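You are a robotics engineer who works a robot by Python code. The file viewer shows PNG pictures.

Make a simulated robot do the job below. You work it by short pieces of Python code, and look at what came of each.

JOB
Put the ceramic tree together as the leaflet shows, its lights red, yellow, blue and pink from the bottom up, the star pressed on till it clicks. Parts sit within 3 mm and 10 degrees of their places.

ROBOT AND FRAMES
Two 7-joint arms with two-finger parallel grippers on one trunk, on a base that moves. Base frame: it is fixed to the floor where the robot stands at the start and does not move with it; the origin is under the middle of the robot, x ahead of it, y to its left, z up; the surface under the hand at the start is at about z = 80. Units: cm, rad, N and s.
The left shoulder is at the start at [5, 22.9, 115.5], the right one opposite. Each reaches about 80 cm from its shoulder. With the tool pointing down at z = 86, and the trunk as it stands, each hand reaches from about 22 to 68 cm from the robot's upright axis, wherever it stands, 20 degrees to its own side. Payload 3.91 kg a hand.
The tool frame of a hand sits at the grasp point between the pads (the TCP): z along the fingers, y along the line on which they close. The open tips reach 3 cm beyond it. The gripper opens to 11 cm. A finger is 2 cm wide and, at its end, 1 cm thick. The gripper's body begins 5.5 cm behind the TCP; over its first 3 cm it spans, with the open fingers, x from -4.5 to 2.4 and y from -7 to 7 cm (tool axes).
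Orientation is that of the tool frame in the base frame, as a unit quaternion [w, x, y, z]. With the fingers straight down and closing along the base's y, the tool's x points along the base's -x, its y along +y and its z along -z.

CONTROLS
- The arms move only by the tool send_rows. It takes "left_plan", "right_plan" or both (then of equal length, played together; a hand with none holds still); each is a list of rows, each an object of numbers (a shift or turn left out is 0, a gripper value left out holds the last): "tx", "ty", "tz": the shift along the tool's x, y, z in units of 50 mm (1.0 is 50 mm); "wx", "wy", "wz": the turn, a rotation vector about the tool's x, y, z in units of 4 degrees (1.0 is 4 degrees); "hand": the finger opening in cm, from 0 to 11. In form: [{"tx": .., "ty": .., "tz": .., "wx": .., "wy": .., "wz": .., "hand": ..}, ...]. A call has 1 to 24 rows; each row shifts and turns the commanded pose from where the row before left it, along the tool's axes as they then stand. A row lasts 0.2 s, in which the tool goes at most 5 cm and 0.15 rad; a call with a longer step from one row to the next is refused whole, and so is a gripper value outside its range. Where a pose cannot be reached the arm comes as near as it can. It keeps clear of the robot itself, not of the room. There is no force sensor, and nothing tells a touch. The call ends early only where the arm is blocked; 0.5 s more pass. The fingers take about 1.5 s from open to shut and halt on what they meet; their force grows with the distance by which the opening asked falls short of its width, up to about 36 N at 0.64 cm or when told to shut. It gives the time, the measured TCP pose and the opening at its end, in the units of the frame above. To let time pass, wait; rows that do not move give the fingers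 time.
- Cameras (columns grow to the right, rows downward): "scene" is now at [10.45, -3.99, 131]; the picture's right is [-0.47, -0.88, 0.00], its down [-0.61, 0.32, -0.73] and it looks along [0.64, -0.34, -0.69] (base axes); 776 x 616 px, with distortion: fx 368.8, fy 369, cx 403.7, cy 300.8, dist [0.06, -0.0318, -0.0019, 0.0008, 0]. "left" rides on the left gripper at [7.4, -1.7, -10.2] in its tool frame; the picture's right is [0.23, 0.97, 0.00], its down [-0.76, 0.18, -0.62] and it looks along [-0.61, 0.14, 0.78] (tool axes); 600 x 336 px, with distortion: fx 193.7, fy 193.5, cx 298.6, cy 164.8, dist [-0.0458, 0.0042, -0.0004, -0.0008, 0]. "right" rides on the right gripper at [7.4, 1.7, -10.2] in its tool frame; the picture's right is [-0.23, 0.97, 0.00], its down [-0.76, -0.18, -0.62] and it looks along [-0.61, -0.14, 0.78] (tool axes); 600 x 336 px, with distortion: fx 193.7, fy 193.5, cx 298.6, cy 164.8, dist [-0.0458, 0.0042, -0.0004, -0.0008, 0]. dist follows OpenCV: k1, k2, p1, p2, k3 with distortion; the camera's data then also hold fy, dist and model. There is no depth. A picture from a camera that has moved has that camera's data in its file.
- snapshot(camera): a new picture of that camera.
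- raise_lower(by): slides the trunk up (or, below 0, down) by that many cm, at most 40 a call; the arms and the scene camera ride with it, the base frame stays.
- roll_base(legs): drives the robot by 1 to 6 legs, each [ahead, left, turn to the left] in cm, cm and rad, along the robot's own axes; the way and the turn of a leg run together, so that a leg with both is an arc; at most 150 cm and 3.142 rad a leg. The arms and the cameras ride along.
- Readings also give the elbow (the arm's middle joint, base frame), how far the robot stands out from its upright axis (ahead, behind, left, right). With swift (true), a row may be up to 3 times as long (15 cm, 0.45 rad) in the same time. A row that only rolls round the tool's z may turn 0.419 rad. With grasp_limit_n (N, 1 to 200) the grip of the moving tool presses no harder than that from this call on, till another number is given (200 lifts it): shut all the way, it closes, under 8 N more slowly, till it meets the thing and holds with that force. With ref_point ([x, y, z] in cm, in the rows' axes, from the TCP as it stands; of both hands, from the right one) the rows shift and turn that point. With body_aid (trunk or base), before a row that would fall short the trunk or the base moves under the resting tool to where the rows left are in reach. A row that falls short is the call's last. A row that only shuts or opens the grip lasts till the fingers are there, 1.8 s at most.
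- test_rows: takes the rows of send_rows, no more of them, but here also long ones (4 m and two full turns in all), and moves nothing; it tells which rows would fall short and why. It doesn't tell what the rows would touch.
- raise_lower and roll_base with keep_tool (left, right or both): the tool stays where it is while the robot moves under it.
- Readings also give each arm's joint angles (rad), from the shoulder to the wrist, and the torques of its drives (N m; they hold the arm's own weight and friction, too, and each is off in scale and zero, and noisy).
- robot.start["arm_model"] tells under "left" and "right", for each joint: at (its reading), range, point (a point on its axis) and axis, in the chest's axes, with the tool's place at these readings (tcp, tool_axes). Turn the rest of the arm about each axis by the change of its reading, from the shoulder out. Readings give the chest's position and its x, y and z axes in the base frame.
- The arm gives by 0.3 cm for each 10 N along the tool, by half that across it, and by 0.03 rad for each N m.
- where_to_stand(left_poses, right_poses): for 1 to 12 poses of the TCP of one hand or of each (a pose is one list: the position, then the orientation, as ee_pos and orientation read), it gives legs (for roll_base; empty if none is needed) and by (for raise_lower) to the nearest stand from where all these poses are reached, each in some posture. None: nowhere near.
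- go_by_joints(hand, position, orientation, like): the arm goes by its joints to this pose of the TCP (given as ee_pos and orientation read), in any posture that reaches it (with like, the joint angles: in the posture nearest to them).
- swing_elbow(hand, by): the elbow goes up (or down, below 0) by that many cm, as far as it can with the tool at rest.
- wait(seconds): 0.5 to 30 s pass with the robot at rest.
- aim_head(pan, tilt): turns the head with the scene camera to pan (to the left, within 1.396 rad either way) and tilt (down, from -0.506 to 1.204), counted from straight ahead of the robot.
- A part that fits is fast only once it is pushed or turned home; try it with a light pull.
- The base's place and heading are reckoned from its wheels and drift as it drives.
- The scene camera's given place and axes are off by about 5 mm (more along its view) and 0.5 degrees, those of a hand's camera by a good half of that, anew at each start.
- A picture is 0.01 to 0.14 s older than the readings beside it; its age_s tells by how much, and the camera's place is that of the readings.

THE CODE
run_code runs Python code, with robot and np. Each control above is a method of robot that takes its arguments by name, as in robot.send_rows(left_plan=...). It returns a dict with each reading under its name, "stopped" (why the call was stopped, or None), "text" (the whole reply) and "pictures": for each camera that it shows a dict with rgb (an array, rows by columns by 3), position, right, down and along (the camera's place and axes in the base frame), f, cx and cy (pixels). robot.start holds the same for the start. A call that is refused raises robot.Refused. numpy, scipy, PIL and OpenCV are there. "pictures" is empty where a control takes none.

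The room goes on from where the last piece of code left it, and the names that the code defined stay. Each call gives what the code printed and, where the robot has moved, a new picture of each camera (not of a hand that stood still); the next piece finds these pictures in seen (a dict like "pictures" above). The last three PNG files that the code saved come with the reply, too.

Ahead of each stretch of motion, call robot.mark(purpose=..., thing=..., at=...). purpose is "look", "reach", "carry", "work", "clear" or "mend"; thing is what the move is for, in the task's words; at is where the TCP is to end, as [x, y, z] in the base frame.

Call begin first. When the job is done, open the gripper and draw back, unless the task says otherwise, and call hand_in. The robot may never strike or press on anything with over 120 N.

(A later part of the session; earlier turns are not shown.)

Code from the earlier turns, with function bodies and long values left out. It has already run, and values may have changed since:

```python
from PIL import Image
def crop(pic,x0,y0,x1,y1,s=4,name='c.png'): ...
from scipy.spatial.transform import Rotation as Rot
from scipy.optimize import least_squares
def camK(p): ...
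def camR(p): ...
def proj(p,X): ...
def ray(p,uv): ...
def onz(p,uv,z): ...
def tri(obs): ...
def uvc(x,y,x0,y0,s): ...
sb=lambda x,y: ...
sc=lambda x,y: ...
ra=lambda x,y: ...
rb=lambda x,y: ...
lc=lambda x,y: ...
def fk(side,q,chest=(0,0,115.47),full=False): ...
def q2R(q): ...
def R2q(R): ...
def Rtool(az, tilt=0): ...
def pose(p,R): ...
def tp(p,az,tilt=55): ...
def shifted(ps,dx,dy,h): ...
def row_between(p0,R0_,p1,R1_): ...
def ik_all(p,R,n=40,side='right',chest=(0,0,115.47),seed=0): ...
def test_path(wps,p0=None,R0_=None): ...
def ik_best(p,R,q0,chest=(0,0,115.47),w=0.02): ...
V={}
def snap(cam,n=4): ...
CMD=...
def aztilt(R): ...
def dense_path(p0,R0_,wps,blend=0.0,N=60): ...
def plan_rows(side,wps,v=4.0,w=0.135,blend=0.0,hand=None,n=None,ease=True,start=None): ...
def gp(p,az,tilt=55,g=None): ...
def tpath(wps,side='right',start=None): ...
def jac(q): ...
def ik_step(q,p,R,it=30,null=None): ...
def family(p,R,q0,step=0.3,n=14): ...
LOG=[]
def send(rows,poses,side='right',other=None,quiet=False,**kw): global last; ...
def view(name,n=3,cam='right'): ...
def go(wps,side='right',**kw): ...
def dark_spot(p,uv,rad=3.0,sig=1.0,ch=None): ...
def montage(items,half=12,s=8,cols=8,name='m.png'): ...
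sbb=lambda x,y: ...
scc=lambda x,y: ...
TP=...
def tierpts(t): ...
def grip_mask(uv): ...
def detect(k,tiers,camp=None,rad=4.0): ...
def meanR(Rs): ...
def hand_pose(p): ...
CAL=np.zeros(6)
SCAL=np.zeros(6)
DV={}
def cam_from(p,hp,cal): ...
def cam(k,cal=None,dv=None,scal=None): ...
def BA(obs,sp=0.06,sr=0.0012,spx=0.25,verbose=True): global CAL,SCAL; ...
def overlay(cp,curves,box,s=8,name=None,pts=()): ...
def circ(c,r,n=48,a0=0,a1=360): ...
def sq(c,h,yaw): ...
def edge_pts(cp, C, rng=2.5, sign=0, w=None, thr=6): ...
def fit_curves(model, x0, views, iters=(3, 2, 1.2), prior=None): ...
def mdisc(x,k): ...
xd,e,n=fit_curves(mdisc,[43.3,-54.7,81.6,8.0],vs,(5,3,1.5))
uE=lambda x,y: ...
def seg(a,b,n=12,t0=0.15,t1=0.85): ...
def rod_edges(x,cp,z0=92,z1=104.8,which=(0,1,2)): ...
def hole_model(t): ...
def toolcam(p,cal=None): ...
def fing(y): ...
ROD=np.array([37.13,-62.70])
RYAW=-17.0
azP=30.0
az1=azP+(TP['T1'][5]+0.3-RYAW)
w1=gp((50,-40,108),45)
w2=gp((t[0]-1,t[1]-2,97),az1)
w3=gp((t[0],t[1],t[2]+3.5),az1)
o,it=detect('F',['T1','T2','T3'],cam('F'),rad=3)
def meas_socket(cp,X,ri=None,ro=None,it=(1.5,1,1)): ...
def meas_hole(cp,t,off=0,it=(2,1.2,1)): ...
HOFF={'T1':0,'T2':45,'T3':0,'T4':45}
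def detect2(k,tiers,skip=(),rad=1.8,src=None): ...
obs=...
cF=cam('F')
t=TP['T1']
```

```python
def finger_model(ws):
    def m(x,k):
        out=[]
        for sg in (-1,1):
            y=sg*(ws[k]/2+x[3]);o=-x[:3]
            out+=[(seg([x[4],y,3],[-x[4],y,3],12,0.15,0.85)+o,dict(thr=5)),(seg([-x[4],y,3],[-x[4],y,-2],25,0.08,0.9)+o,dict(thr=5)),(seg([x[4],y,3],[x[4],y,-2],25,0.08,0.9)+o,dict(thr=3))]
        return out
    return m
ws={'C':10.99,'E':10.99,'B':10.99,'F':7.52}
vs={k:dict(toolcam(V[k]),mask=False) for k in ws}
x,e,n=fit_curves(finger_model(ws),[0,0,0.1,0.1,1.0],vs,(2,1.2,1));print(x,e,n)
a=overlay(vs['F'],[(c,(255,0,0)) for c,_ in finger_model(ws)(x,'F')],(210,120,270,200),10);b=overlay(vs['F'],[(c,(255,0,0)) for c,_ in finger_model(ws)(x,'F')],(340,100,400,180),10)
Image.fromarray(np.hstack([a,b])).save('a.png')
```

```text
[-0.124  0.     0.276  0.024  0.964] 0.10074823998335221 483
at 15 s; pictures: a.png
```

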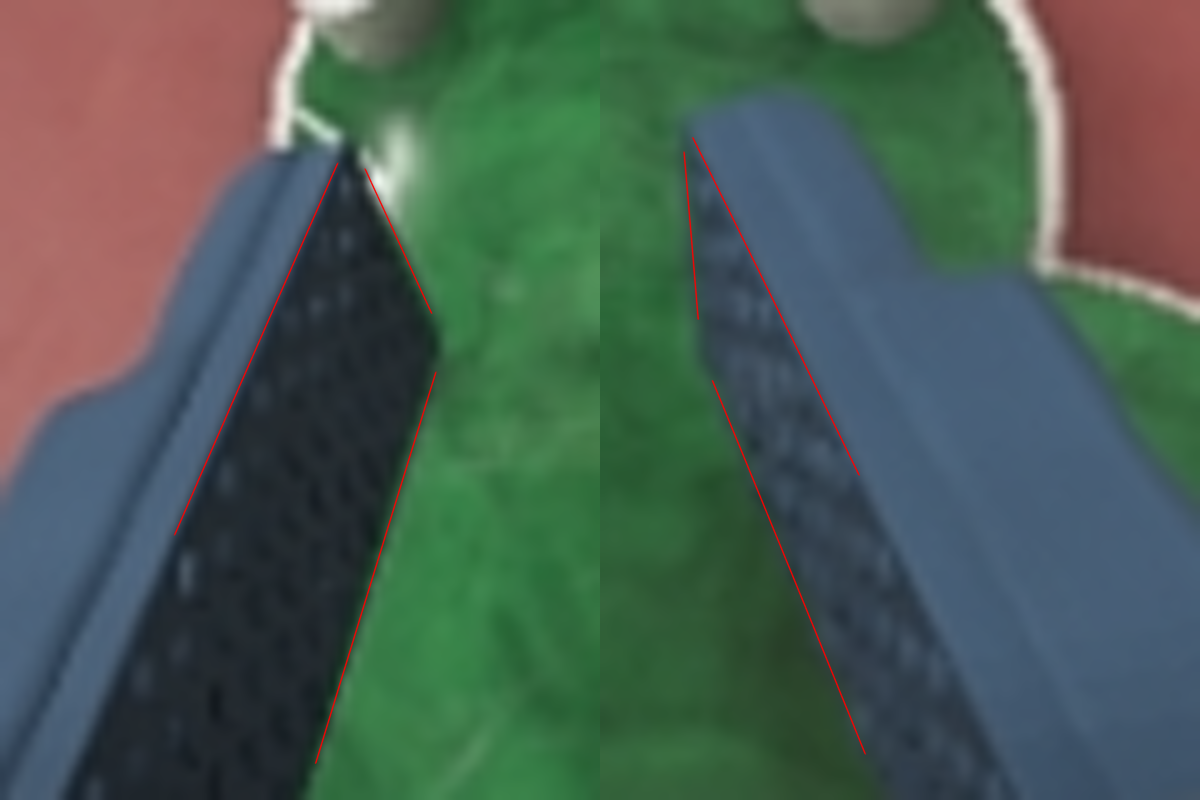

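```python
FING=CAL[:3]+x[:3];print('finger-based camera offset',FING)
import inspect
def BA(obs,sp=0.05,sr=0.0013,spx=0.2,verbose=True,show=None):
    global CAL,SCAL
    ks=sorted({o[0] for o in obs});ts=sorted({o[1] for o in obs})
    x0=np.r_[CAL,SCAL,np.concatenate([DV.get(k,np.zeros(6)) for k in ks]),np.concatenate([TP[t] for t in ts])]
    by={k:[o for o in obs if o[0]==k] for k in ks};memo={}
    def un(x): return x[:6],x[6:12],x[12:12+6*len(ks)].reshape(-1,6),x[12+6*len(ks):].reshape(-1,6)
    def f(x,raw=False):
        c,s,dv,tp_=un(x);X={t:tierpts(tp_[i]) for i,t in enumerate(ts)};res=[]
        for i,k in enumerate(ks):
            key=(k,c.tobytes(),s.tobytes(),dv[i].tobytes())
            if key not in memo: memo[key]=cam(k,c,dv[i],s)
            res.append(proj(memo[key],[X[o[1]][o[2]] for o in by[k]])-np.array([o[3] for o in by[k]]))
        if raw: return res
        r_=np.concatenate(res).ravel()/spx;r_=np.sign(r_)*np.sqrt(4*np.log1p(r_**2/4))
        return np.r_[r_,(c[:3]-FING)/[0.04,0.03,0.25],c[3:]/0.006,s[:3]/0.6,s[3:]/0.01,(dv[:,:3]/sp).ravel(),(dv[:,3:]/sr).ravel()]
    r=least_squares(f,x0,x_scale='jac',max_nfev=30);c,s,dv,tp_=un(r.x);CAL=c.copy();SCAL=s.copy()
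    for i,k in enumerate(ks):DV[k]=dv[i].copy()
    for i,t in enumerate(ts):TP[t]=tp_[i].copy()
    sd=np.sqrt(np.diag(np.linalg.inv(r.jac.T@r.jac)))
    if verbose:
        print('CAL',CAL[:3],np.degrees(CAL[3:]),'sd',sd[:3],np.degrees(sd[3:6]))
        for k,rs in zip(ks,f(r.x,True)):
            if show is None or k in show: print(k,len(rs),'med %.2f'%np.median(np.linalg.norm(rs,axis=1)),'max %.2f'%np.linalg.norm(rs,axis=1).max(),DV[k][:3].round(2),(DV[k][3:]*1000).round(1))
        for i,t in enumerate(ts):print(t,TP[t],'sd',un(sd)[3][i])
BA(obs,show=['F','E'])
ZT=3-(FING[2]-CAL[2]);print('tip z',ZT)
vs={k:cam(k) for k in ['r1','A','B','s1','sA']}
xd,e,n=fit_curves(mdisc,xd,vs,(2,1.5));print(xd,e,n)
print('shoulder',tri([(cam('B'),uvc(333,507,270,100,10)),(cam('sA'),uvc(497,272,556,140,3))]))
cE=cam('E')
print(fit_curves(lambda x,k:[(circ([x[0],x[1],xd[2]],xd[3],80,-60,120),dict(w=(0,.5,.5),sign=1))],[37.1,-62.7],{'E':cE}))
print(fit_curves(lambda x,k:[(c,dict(thr=3)) for c in rod_edges(x,cE)],[37.1,-62.7,0.59,-17],{'E':cE},(1.5,1.2,1),prior=[0.1,0.1,0.1,10]))
for z in (105.3,105.5,105.7):
    c3=onz(cE,[uE(345,448),uE(428,508),uE(497,424)],z);print((c3[0]+c3[2])/2)
```

```text
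finger-based camera offset [-0.407  0.011  0.575]
CAL [-0.39   0.024  0.435] [-0.122  0.036  0.136] sd [0.035 0.027 0.08 ] [0.052 0.055 0.083]
E 14 med 0.11 max 0.34 [ 0.01  0.01 -0.03] [ 0.6  0.3 -1. ]
F 6 med 0.09 max 0.30 [0.03 0.   0.02] [ 0.6  0.4 -1. ]
T1 [ 55.902 -28.5    85.162  10.431  82.341   5.698] sd [0.049 0.036 0.092 0.02  0.092 0.094]
T2 [ 70.617 -65.62   85.107   8.356  82.298   6.493] sd [0.088 0.059 0.098 0.019 0.098 0.118]
T3 [ 83.693 -38.627  85.133   6.354  82.324  10.959] sd [0.091 0.054 0.093 0.016 0.097 0.131]
tip z 2.8602136425548985
[ 43.345 -55.152  81.138   7.933] 0.106455320861209 275
shoulder (array([ 43.334, -55.233, 105.339]), [[-0.5, 0.5], [-0.7, -0.1]])
(array([ 37.282, -62.63 ]), 0.09646163717011454, 71)
(array([ 37.162, -62.748,   0.55 , -15.877]), 0.09271557717224108, 121)
[ 37.255 -62.652 105.3  ]
[ 37.206 -62.704 105.5  ]
[ 37.157 -62.756 105.7  ]
at 15 s; pictures: none, as the robot has not moved
```

```python
ROD=np.array([37.24,-62.66]);G=2.05;OFF=np.array([0.03,0.0,0.09])
def grip(w,side='right',**kw):
    return send([dict(hand=float(w))],[tuple(CMD[side])],side,**kw)
def inhand(k,X):
    p=V[k];cam(k);pos,R=p['hp'];d=DV.get(k,np.zeros(6));R=Rot.from_rotvec(d[3:]).as_matrix()@R
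    return (np.array(X)-pos-d[:3])@R
t=TP['T1']
go([gp(np.array([t[0],t[1],t[2]+0.28])-OFF,az1)],v=1.2,hand=5.6);view('G',2)
x,u,e,n=meas_hole(cam('G'),t);print(x,u,e,n);print(inhand('G',t[:3]+[x[2],x[3],0]), V['G']['hp'][0]-CMD['right'][0])
crop(V['G'],240,80,380,190,7,'a.png')
```

```text
t 16.0 p [ 55.01 -29.97  86.62] dp [ 0.15 -0.13  0.09] dr [ 0.003 -0.002  0.008] w 5.6 q [ 0.62  1.56 -1.25  1.99 -0.52  0.35 -1.58] el [ 23. -53. 114.] ch [16.4, 0.95, 115.55]
[ 0.633  5.723  0.041 -0.034] [296.698 141.311] 0.013556138141234055 32
[-0.208 -0.071  2.215] [ 0.123 -0.099  0.07 ]
at 16 s; pictures: scene, right, a.png
```

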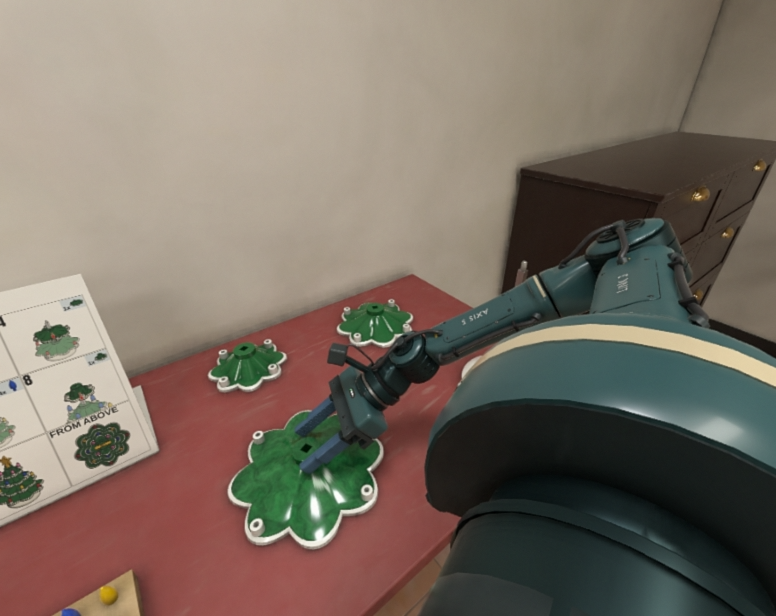

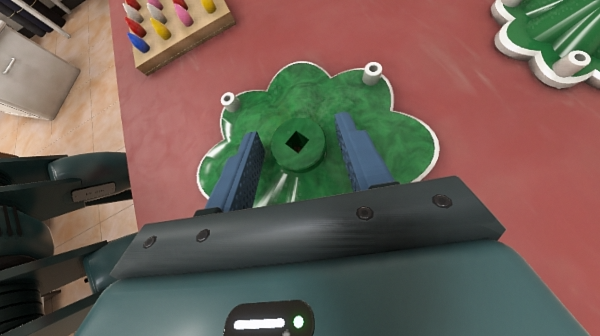

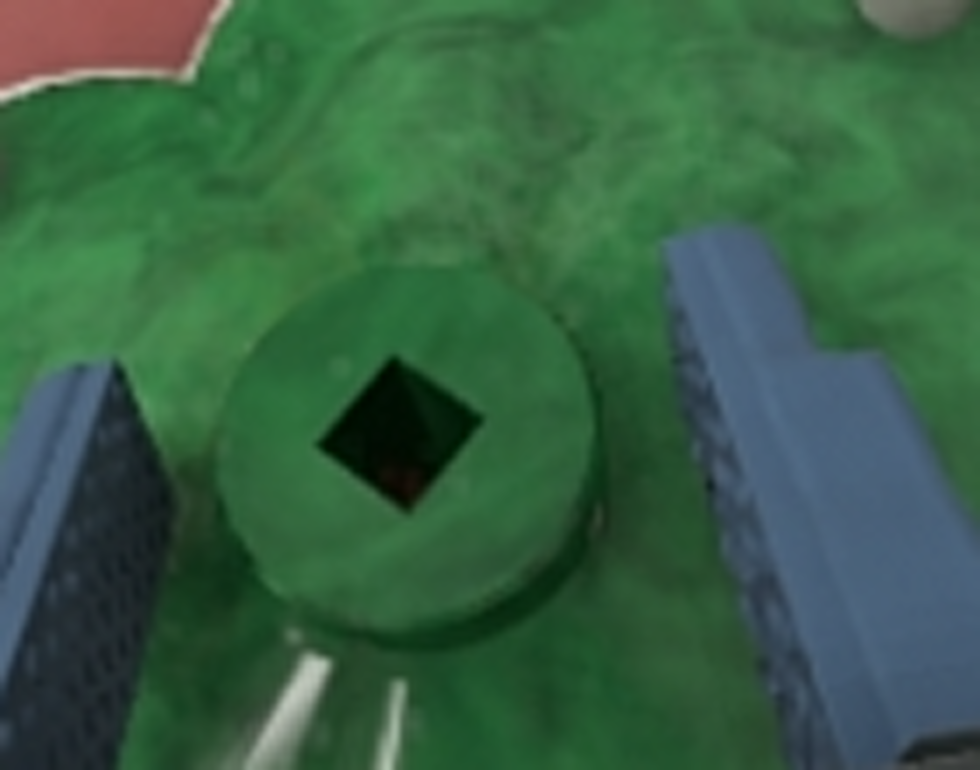

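```python
grip(0);view('H',2)
def tier_inhand(k,tn,R_guess,p_guess,socks=(0,1,2,3),verbose=True):
    # pose of a held tier in the tool frame (origin: top of hole; axes: sockets) from hole and socket edges
    cp=dict(toolcam(V[k]));t=TP[tn];dz=t[4]-t[2]
    def W(x,L): return (p_guess+x[:3])+L@(R_guess@Rot.from_rotvec(x[3:6]).as_matrix()).T
    def m(x,_):
        c=sq([0,0,0],0.632,HOFF[tn[:2]]);out=[(W(x,seg(c[i],c[i+1],12,0.2,0.8)),dict(w=(0,1,0),sign=-1,thr=4)) for i in range(4)]
        for j in socks:
            s=[t[3]*np.cos(j*np.pi/2),t[3]*np.sin(j*np.pi/2),dz]
            out+=[(W(x,circ(s,0.365,25)),dict(w=(.33,.33,.33),sign=-1,thr=8))]
        return out
    x,e,n=fit_curves(m,np.zeros(6),{'v':cp},(3,2,1.2,1),prior=[0.3,0.3,0.3,0.05,0.05,0.05])
    Rr_=R_guess@Rot.from_rotvec(x[3:6]).as_matrix()
    if verbose: print(k,'in hand',p_guess+x[:3],'d',x[:3],'rot deg',np.degrees(x[3:]),round(e,2),n)
    return p_guess+x[:3],Rr_,m(x,0)
Rz=lambda a:Rot.from_euler('z',a,degrees=True).as_matrix()
cam('G');hp=V['G']['hp'];pg=hp[1].T@(t[:3]-hp[0]);Rg=hp[1].T@Rz(t[5])
pG,RG,_=tier_inhand('G','T1',Rg,pg,(0,1));pH,RH,_=tier_inhand('H','T1',Rg,pg,(0,1))
robot.mark(purpose="carry",thing="largest tier",at=list(map(float,gp((*ROD,90.5),azP)[0])))
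go([(CMD['right'][0]+[0,0,5],CMD['right'][1])],v=1.5);view('I',2)
pI,RI,mm=tier_inhand('I','T1',Rg,pg,(0,1))
overlay(toolcam(V['I']),[(c,(255,0,0)) for c,_ in mm],(200,50,400,190),6,'a.png');print(LOG[-2]['tq'],LOG[-1]['tq'])
```

```text
t 17.1 p [ 54.99 -29.98  86.62] dp [ 0.13 -0.14  0.09] dr [ 0.004 -0.002  0.001] w 4.2 q [ 0.62  1.57 -1.25  1.99 -0.52  0.34 -1.58] el [ 23. -53. 114.] ch [16.39, 0.95, 115.55]
G in hand [-0.246 -0.081  2.282] d [-0.04   0.044  0.065] rot deg [ 0.103 -0.046  0.181] 0.1 104
H in hand [-0.21   0.005  2.326] d [-0.004  0.13   0.108] rot deg [ 0.07  -0.147  1.563] 0.1 104
t 18.4 p [ 55.07 -29.89  91.59] dp [ 0.21 -0.05  0.06] dr [0.    0.003 0.003] w 4.2 q [ 0.65  1.66 -1.16  2.08 -0.66  0.4  -1.34] el [ 22. -53. 117.] ch [16.42, 0.93, 115.55]
I in hand [-0.21   0.004  2.326] d [-0.004  0.129  0.109] rot deg [ 0.09  -0.183  1.564] 0.1 104
[6.18 9.63 6.12 1.33 0.05 0.08 0.17] [ 7.75  9.74  8.61  1.57  0.77 -0.25 -0.04]
at 18 s; pictures: scene, right, a.png
```

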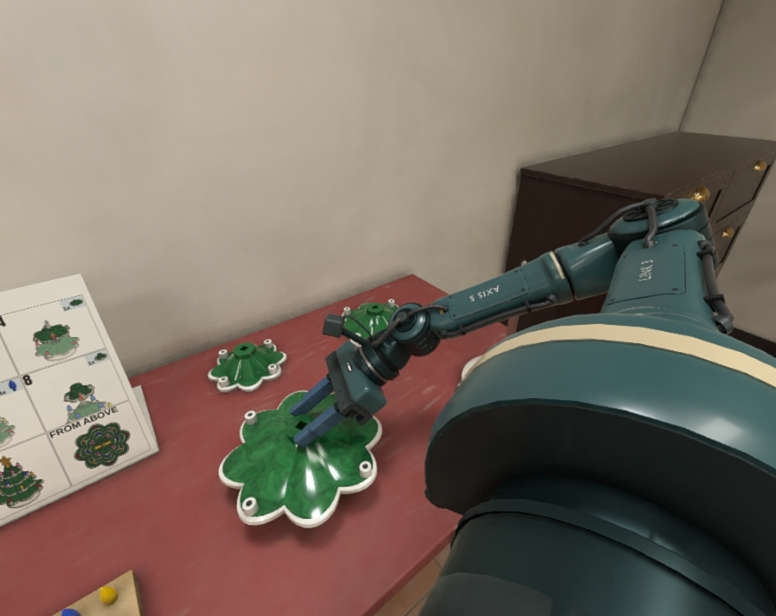

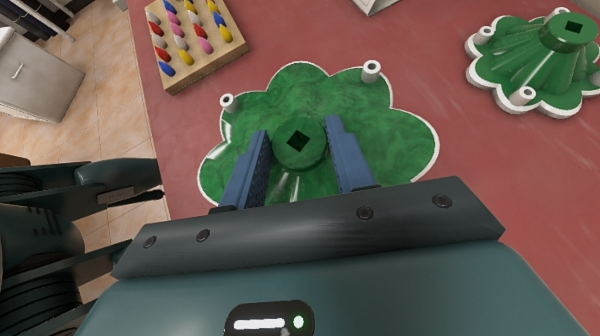

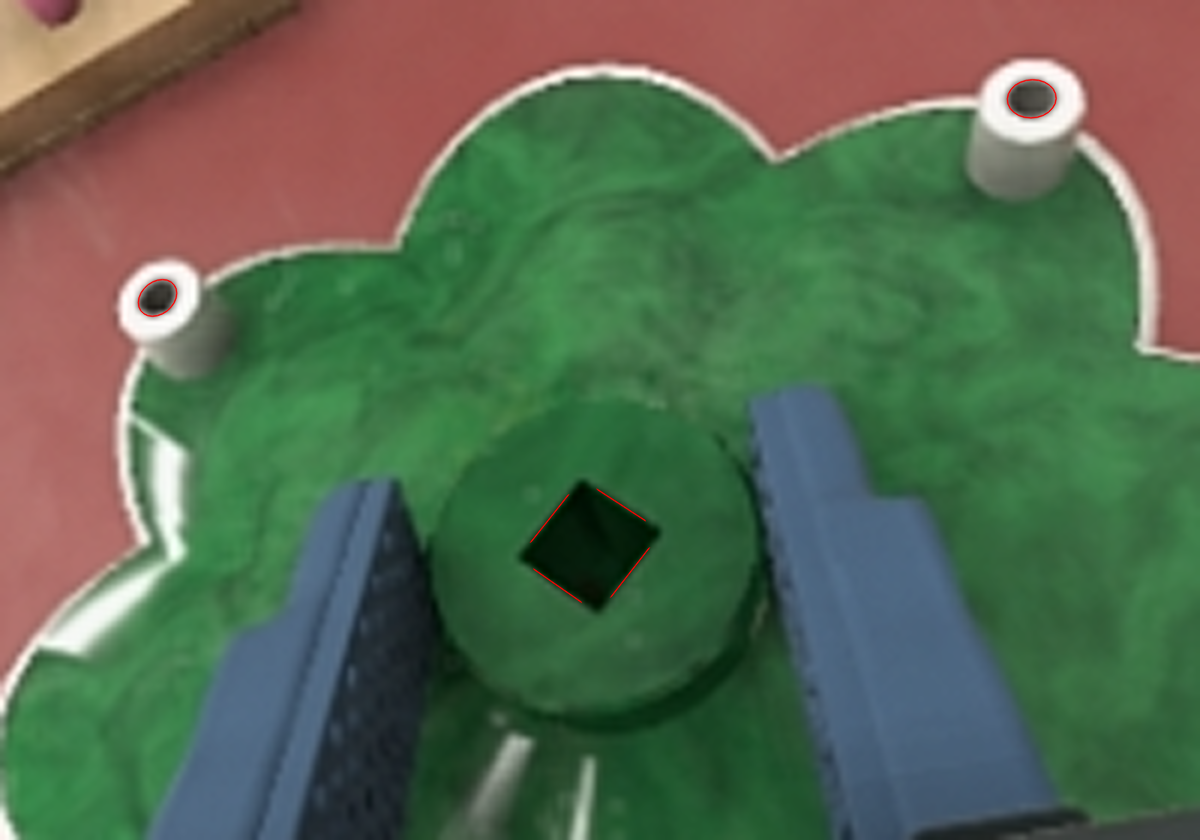

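```python
def held_pose(X,yaw,ih):
    R=Rz(yaw)@ih[1].T;return (np.array(X,float)-R@ih[0]-OFF,R)
def held_now(k,ih):
    cam(k);pos,R=V[k]['hp'];Rw=R@ih[1]
    return pos+R@ih[0],np.degrees(np.arctan2(Rw[1,0],Rw[0,0])),np.degrees(Rw[:2,2])
ih=(pI,RI);print(held_now('I',ih))
wps=[held_pose((55,-31,106),2,ih),held_pose((48,-45,114),-8,ih),held_pose((*ROD,114),RYAW,ih),held_pose((*ROD,112.6),RYAW,ih)]
print(tpath(wps+[held_pose((*ROD,90),RYAW,ih)]))
go(wps,v=3,blend=3);view('J',3);view('sJ',3,'scene')
pJ,RJ,mm=tier_inhand('J','T1',RI,pI,(0,1));ih=(pJ,RJ);print(held_now('J',ih))
overlay(cam('sJ'),[(seg([*ROD,86],[*ROD,113],2,0,1),(255,0,0))],(430,170,620,350),5,'a.png');
```

```text
(array([ 56.029, -28.514,  90.056]), np.float64(7.031585568866108), array([0.066, 0.095]))
every row is in reach
t 23.6 p [ 35.69 -63.69 114.19] dp [ 0.04 -0.17  0.17] dr [ 0.004 -0.     0.007] w 4.2 q [ 1.15  2.27 -1.27  1.35 -0.35  1.44 -1.44] el [  4. -47. 124.] ch [16.29, 0.93, 115.64]
J in hand [-0.212  0.004  2.328] d [-0.001  0.     0.002] rot deg [-0.007  0.018  0.016] 0.1 104
(array([ 37.25 , -62.77 , 112.686]), np.float64(-16.668014696788983), array([-0.014, -0.164]))
at 24 s; pictures: scene, right, a.png
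```

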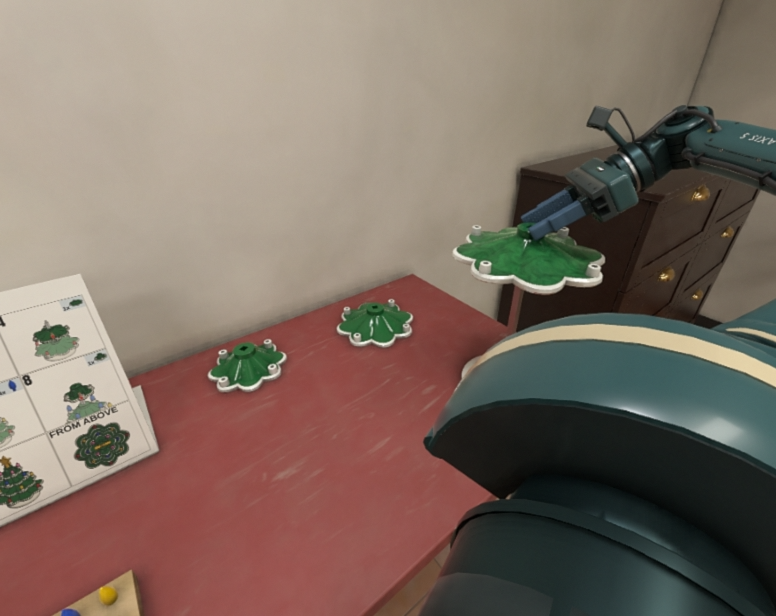

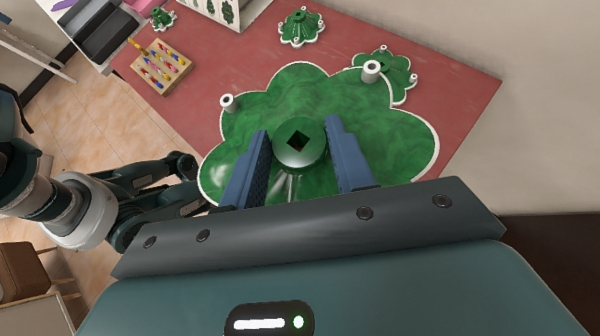

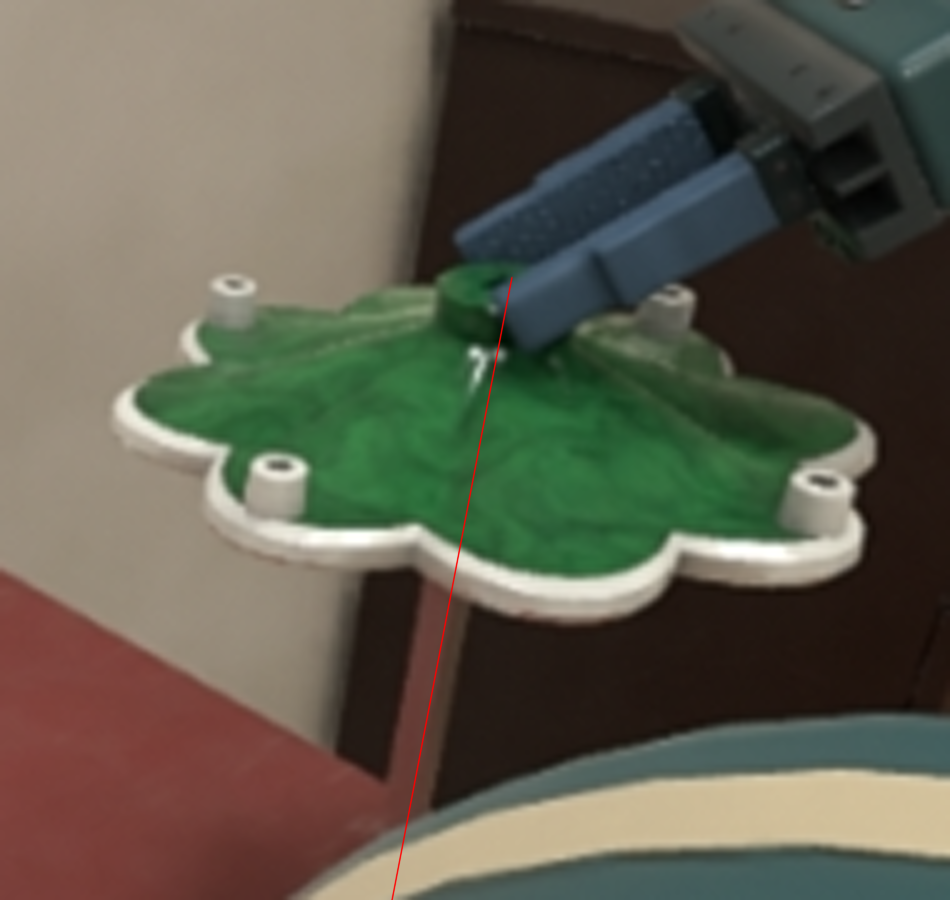

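```python
def lower_check(tn,zs,yaw,socks,v=0.8,corr=np.zeros(3),tol=(0.12,1.2,0.3)):
    global ih_now
    for z in zs:
        p,R=held_pose((*ROD,z),yaw,ih)
        go([(p+corr,R)],v=v,quiet=True);k='tmp';V.pop(k,None);view(k,1)
        pn,Rn,mm=tier_inhand(k,tn,ih[1],ih[0],socks,verbose=False);ih_now=(pn,Rn)
        d=pn-ih[0];rot=np.degrees(Rot.from_matrix(ih[1].T@Rn).as_rotvec());X,yw,tl=held_now(k,ih_now)
        lag=V[k]['hp'][0]-CMD['right'][0]-OFF
        print('z',z,'hub',X.round(2),'yaw %.1f'%yw,'tilt',tl.round(2),'slip',d.round(2),rot.round(2),'lag',lag.round(2),'tq',LOG[-1]['tq'][:4])
        if np.linalg.norm(d)>tol[0] or np.abs(rot).max()>tol[1] or lag[2]>tol[2]: print('CHECK');return False
    return True
lower_check('T1',[109.5,107.8,106.3,104.5],RYAW,(0,1),corr=np.array([0,0.06,0]))
crop(V['tmp'],250,90,350,190,8,'a.png')
```

```text
z 109.5 hub [ 37.3  -62.75 109.55] yaw -16.7 tilt [ 0.01 -0.21] slip [ 0. -0. -0.] [-0.01  0.   -0.  ] lag [ 0.07 -0.17  0.04] tq [-0.29  7.21  9.8  -2.31]
z 107.8 hub [ 37.25 -62.58 107.92] yaw -16.7 tilt [-0.05 -0.1 ] slip [ 0.  0. -0.] [-0. -0. -0.] lag [0.02 0.01 0.11] tq [-0.61  7.81  9.8  -2.14]
z 106.3 hub [ 37.23 -62.57 106.4 ] yaw -16.7 tilt [ 0.16 -0.  ] slip [ 0.03 -0.   -0.01] [-0.17  0.16 -0.  ] lag [-0.02  0.02  0.06] tq [-0.65  7.07  9.37 -1.65]
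z 104.5 hub [ 37.23 -62.6  104.56] yaw -16.8 tilt [-0.35 -0.24] slip [-0.04 -0.    0.01] [ 0.22 -0.25 -0.01] lag [ 0.01 -0.01  0.1 ] tq [-0.25  6.73  9.64 -1.86]
at 28 s; pictures: scene, right, a.png
```

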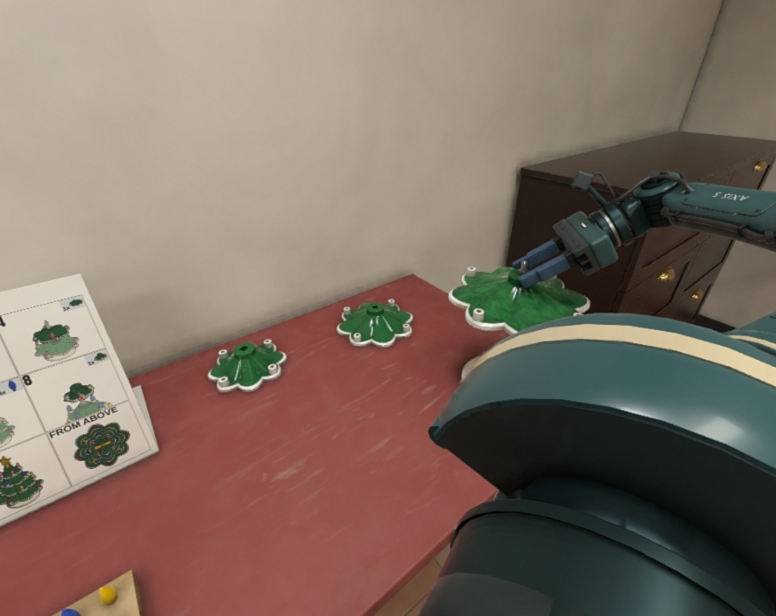

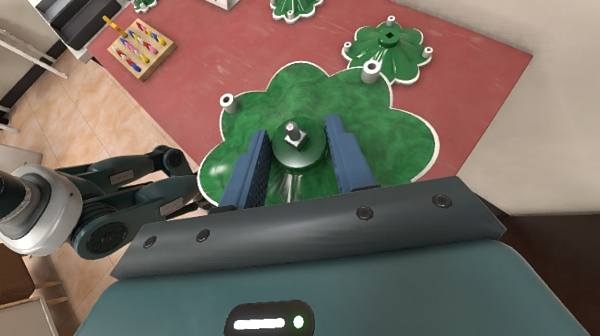

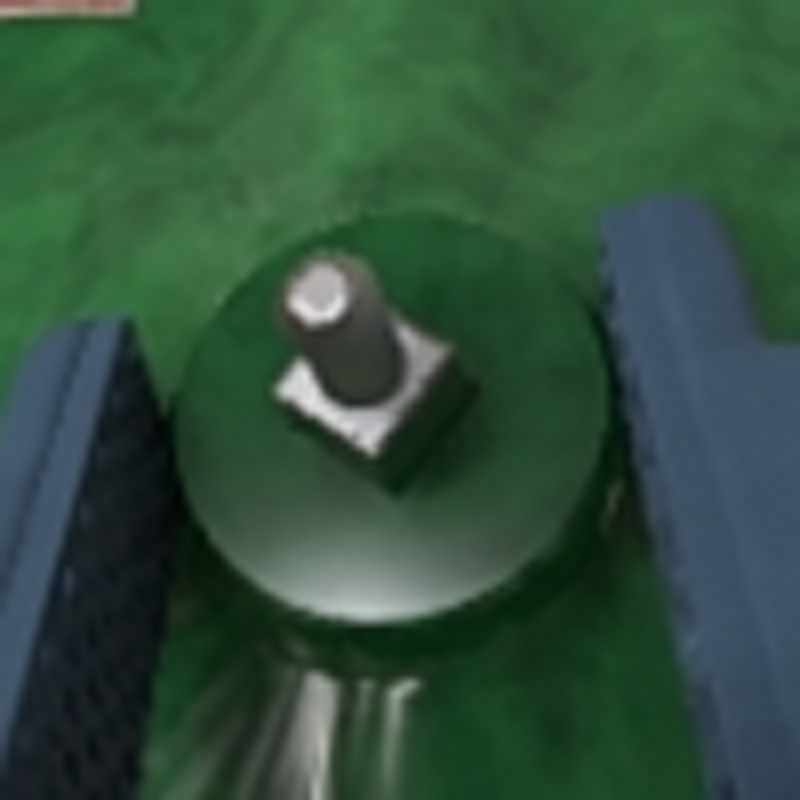

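```python
lower_check('T1',[96,91.0],RYAW,(0,1),v=1.6,corr=np.array([0,0.06,0]),tol=(0.2,1.2,0.3))
view('sK',2,'scene');crop(V['sK'],440,200,620,350,6,'a.png')
```

```text
z 96 hub [ 37.26 -62.61  96.02] yaw -16.8 tilt [-0.33 -0.24] slip [-0.04  0.    0.01] [ 0.21 -0.19  0.01] lag [ 0.03 -0.01  0.05] tq [-0.7   4.28  9.38 -1.08]
z 91.0 hub [ 37.22 -62.67  90.99] yaw -16.8 tilt [-0.27 -0.17] slip [-0.05 -0.02  0.  ] [ 0.19 -0.33 -0.07] lag [ 0.01 -0.09  0.04] tq [ 0.14  2.19  9.34 -1.37]
at 31 s; pictures: scene, right, a.png
```

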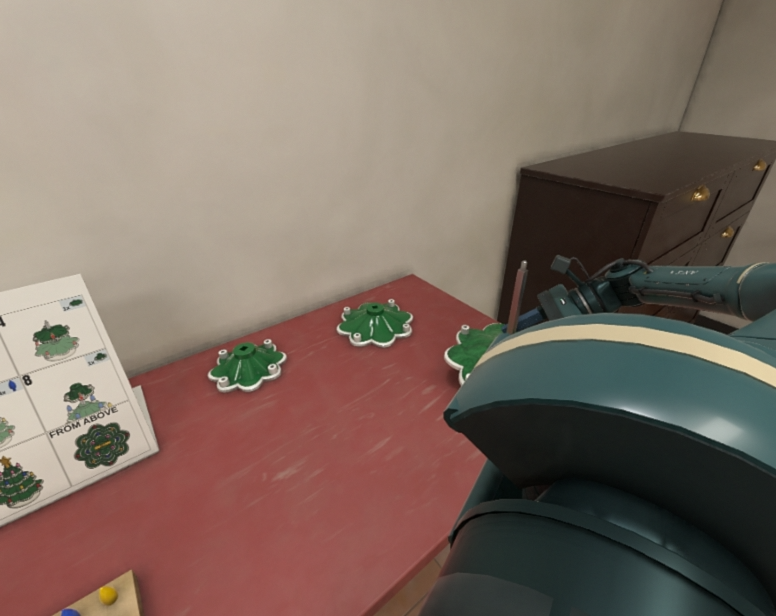

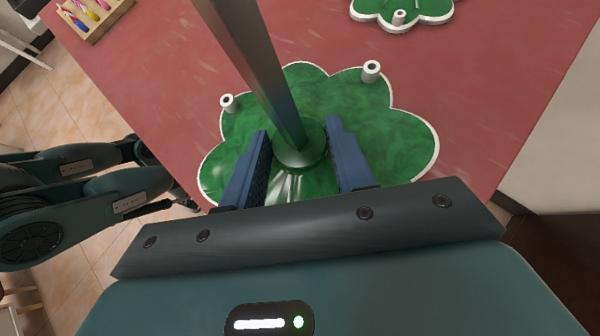

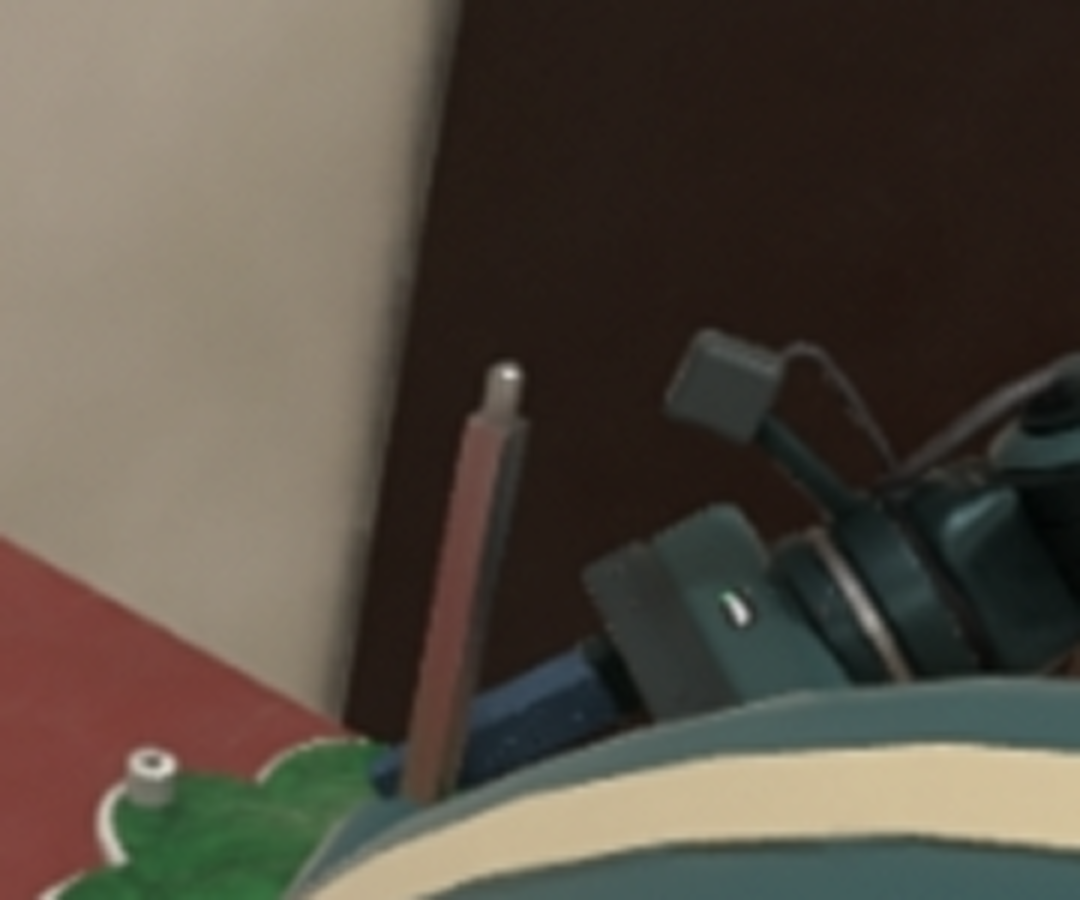

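```python
lower_check('T1',[90.0],RYAW,(0,1),v=0.3,corr=np.array([0,0.06,0]),tol=(0.2,1.2,0.3))
print(LOG[-2]['tq'],LOG[-1]['tq'])
```

```text
z 90.0 hub [ 37.24 -62.65  90.15] yaw -16.9 tilt [-0.4  -0.04] slip [-0.05 -0.01  0.01] [ 0.19 -0.28 -0.04] lag [ 0.02 -0.05  0.19] tq [ 0.11  2.81  7.94 -0.48]
[ 0.14  2.19  9.34 -1.37  1.92  0.26  0.  ] [ 0.11  2.81  7.94 -0.48  1.6   0.44 -0.04]
at 33 s; pictures: scene, right
```

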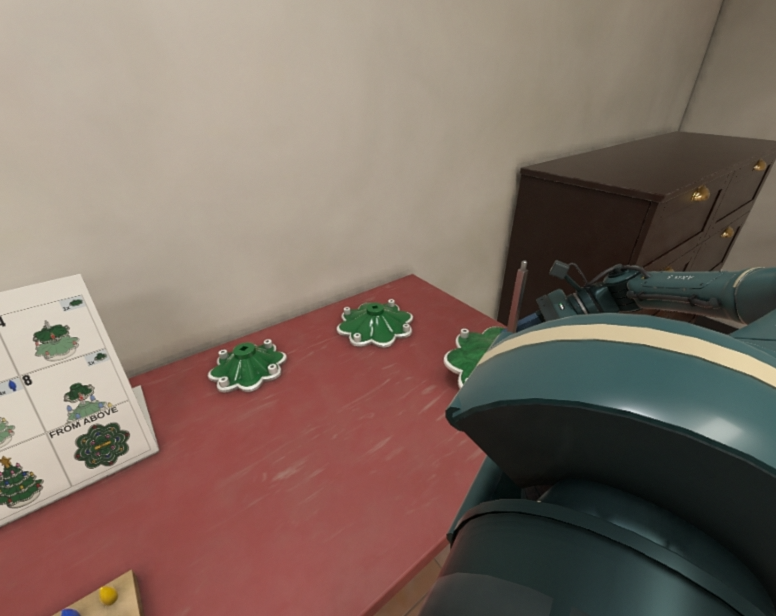

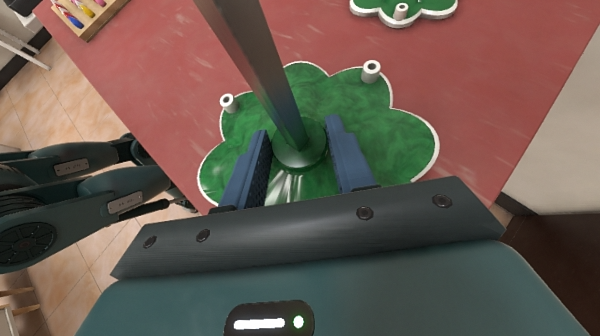

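```python
cs=cam('s1');cr=cam('r1')
crop(V['r1'],390,0,570,100,7,'a.png');crop(V['s1'],105,365,335,515,6,'b.png')
COL=['WRWRB','BPPWY','BYWRP','RPYBY'] # rows near->far, left->right as seen by the robot
sU=[[(183,473),(214,467),(244,463),(273,458),(301,453)],[(192,445),(220,440),(248,436),(276,432),(303,428)],[(198,420),(224,415),(251,412),(278,408),(304,405)],[(204,397),(229,394),(255,390),(280,387),(305,384)]]
for z in (83.3,83.8):
    X=onz(cs,np.array(sU).reshape(-1,2),z).reshape(4,5,3);print(z,X[0,0],X[0,4],X[3,0],X[3,4]);print(proj(cr,X[[1,1,3,3],[0,4,0,4]]))
```

```text
83.3 [56.21 12.96 83.3 ] [51.71  -0.598 83.3  ] [66.471  9.412 83.3  ] [61.708 -4.119 83.3  ]
[[510.585  34.686]
 [435.935  20.631]
 [484.883  78.099]
 [416.893  67.029]]
83.8 [55.899 12.8   83.8  ] [51.446 -0.616 83.8  ] [66.053  9.289 83.8  ] [61.34  -4.101 83.8  ]
[[512.967  32.863]
 [437.943  18.58 ]
 [486.879  76.726]
 [418.579  65.489]]
at 33 s; pictures: a.png, b.png
```

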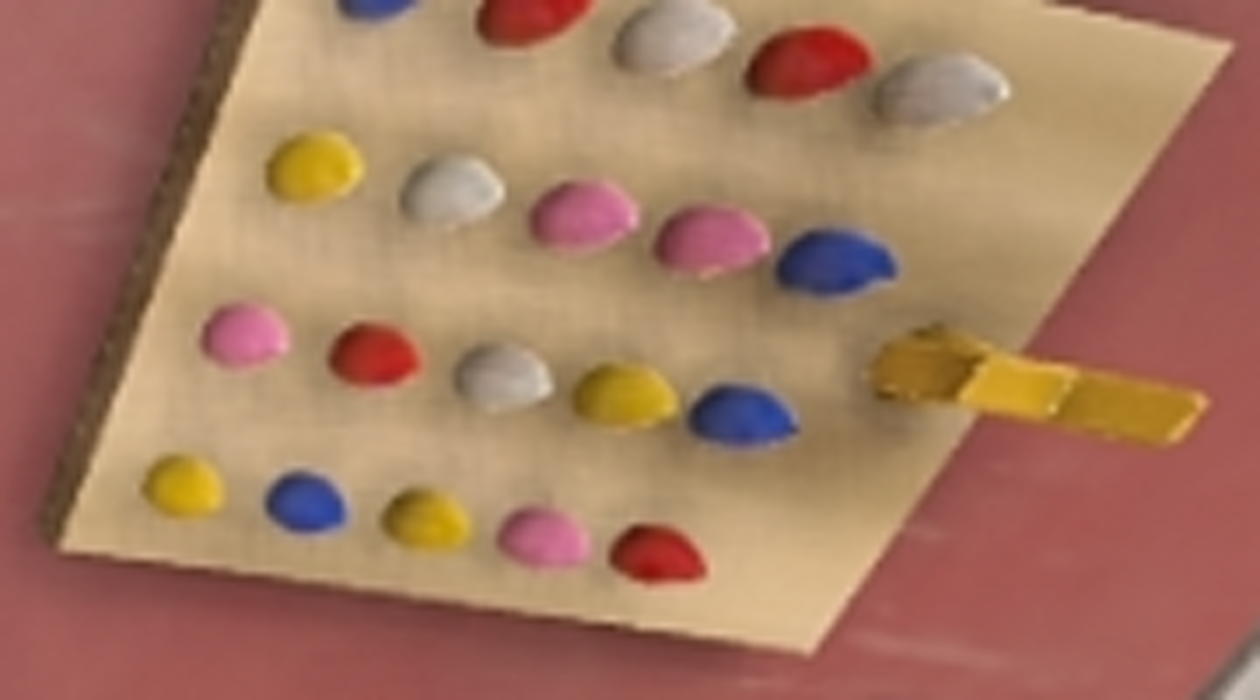

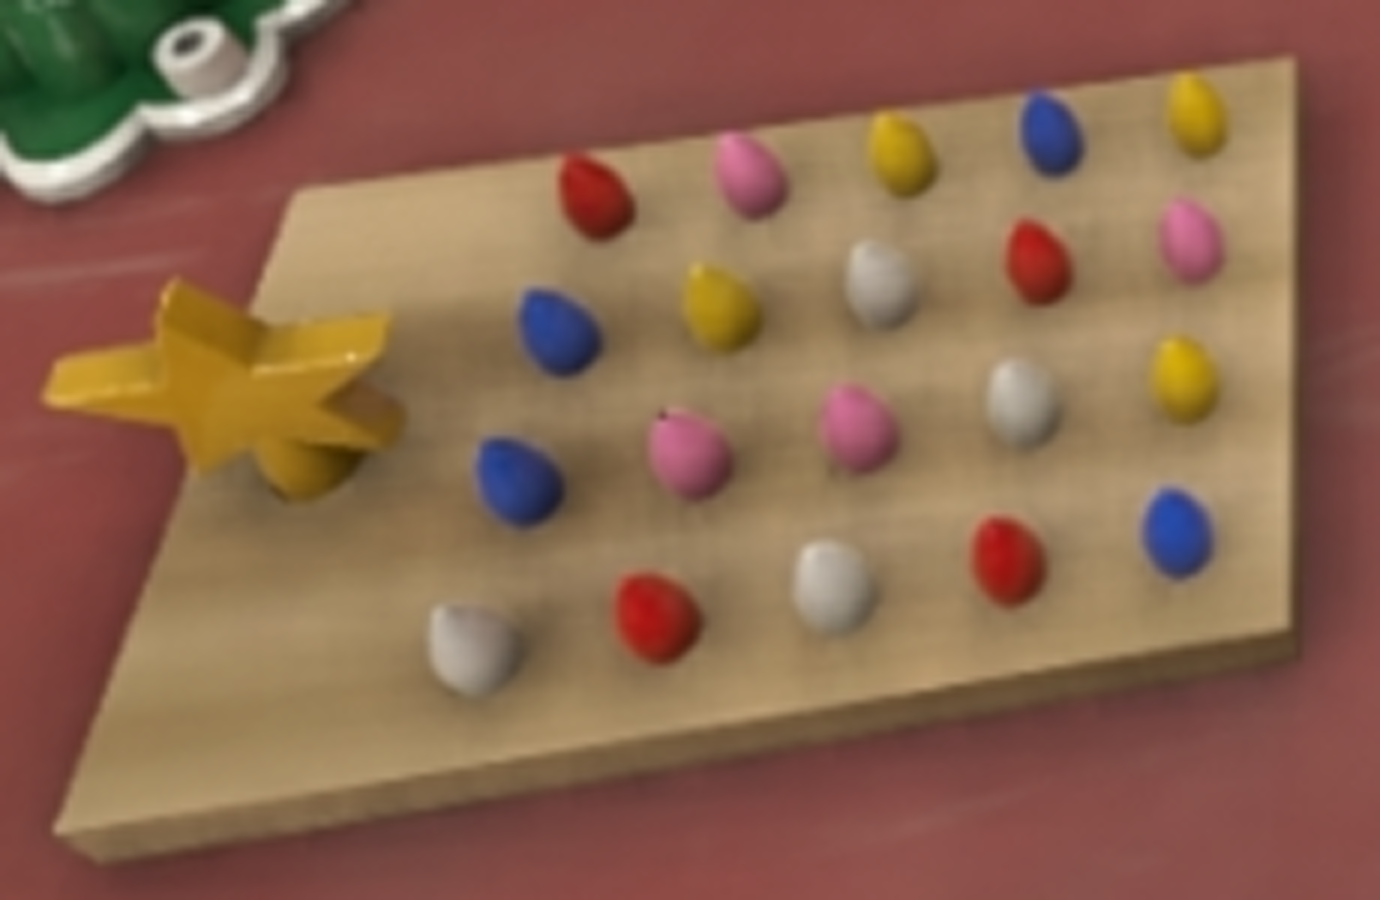

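```python
us=lambda x,y:uvc(x,y,105,365,6);ur=lambda x,y:uvc(x,y,390,0,7)
for a,b in [((1296,58),(62,548)),((297,191),(812,655)),((53,830),(1234,43))]: print(tri([(cs,us(*a)),(cr,ur(*b))]))
BP=np.array([0.78,0.95,1.7,2.0])
def bulb_prof(bp):
    R,b1,L,pw=bp;a=np.linspace(-1.15,0,14)[:-1];z2=np.linspace(0,0.97,30)
    return np.r_[R*np.cos(a),R*(1-z2**pw)],np.r_[b1*np.sin(a),z2*L]
def sil(cp,c,ax=(0,0,1),bp=None,n=41,prof=None,a0=0,a1=360):
    r_,z_=bulb_prof(BP if bp is None else bp) if prof is None else prof
    c=np.array(c,float);ax=np.array(ax,float);ax/=np.linalg.norm(ax)
    v=c-cp['position'];D=np.linalg.norm(v);v/=D;e1=-(ax-v*(ax@v));e1/=np.linalg.norm(e1)+1e-12;e2=np.cross(e1,v)
    th=np.radians(np.linspace(a0,a1,n));N=np.outer(np.cos(th),e1)+np.outer(np.sin(th),e2)
    hs=np.zeros(n)
    for it in range(2):
        Nn=N-np.outer(hs/D,v);na=Nn@ax;npv=Nn-np.outer(na,ax);npn=np.linalg.norm(npv,axis=1)
        H=np.outer(npn,r_)+np.outer(na,z_);i=H.argmax(1);hs=H.max(1)
    return c+np.outer(z_[i],ax)+npv/npn[:,None]*r_[i][:,None]
def gridpt(g,i,j):
    a=np.radians(g[3]);return np.array([g[0],g[1],g[2]])+g[4]*i*np.array([np.cos(a),np.sin(a),0])+g[5]*j*np.array([np.sin(a),-np.cos(a),0])
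WC={'R':(0,-.7,-.3),'B':(-.6,-.4,0),'Y':(0,0,-1),'P':(0,-.7,.7),'W':(-.5,0,.9)}
vs={k:cam(k) for k in ['s1','r1']}
def mg(x,k):
    return [(sil(vs[k],gridpt(x,i,j),bp=x[6:]),dict(w=WC[COL[i][j]],sign=1,thr=8)) for i in range(4) for j in range(5) if COL[i][j] in 'RB' and not(k=='r1' and i==0 and j>1)]
xg,e,n=fit_curves(mg,[56.3,13.0,83.1,-18.6,3.6,3.58,*BP],vs,(3,2,1.2));print(xg,e,n)
a=overlay(cs,[(sil(cs,gridpt(xg,i,j),bp=xg[6:]),(0,255,0)) for i in range(4) for j in range(5)],(165,370,320,490),8,'a.png')
cG=cam('G');overlay(cG,[(sil(cG,gridpt(xg,i,j),bp=xg[6:]),(0,255,0)) for i in range(4) for j in range(3,5)],(115,0,245,85),9,'b.png');
```

```text
(array([63.382, -6.846, 81.95 ]), [[-0.4, -0.3], [-0.2, -0.3]])
(array([71.312, 16.253, 81.869]), [[-0.2, -0.2], [-0.1, -0.1]])
(array([57.166, 21.058, 81.883]), [[0.3, 0.2], [0.2, 0.2]])
[ 56.638  13.075  82.126 -18.765   3.594   3.597   0.682   0.714   2.417   2.597] 0.10816136368499948 574
at 33 s; pictures: a.png, b.png
```

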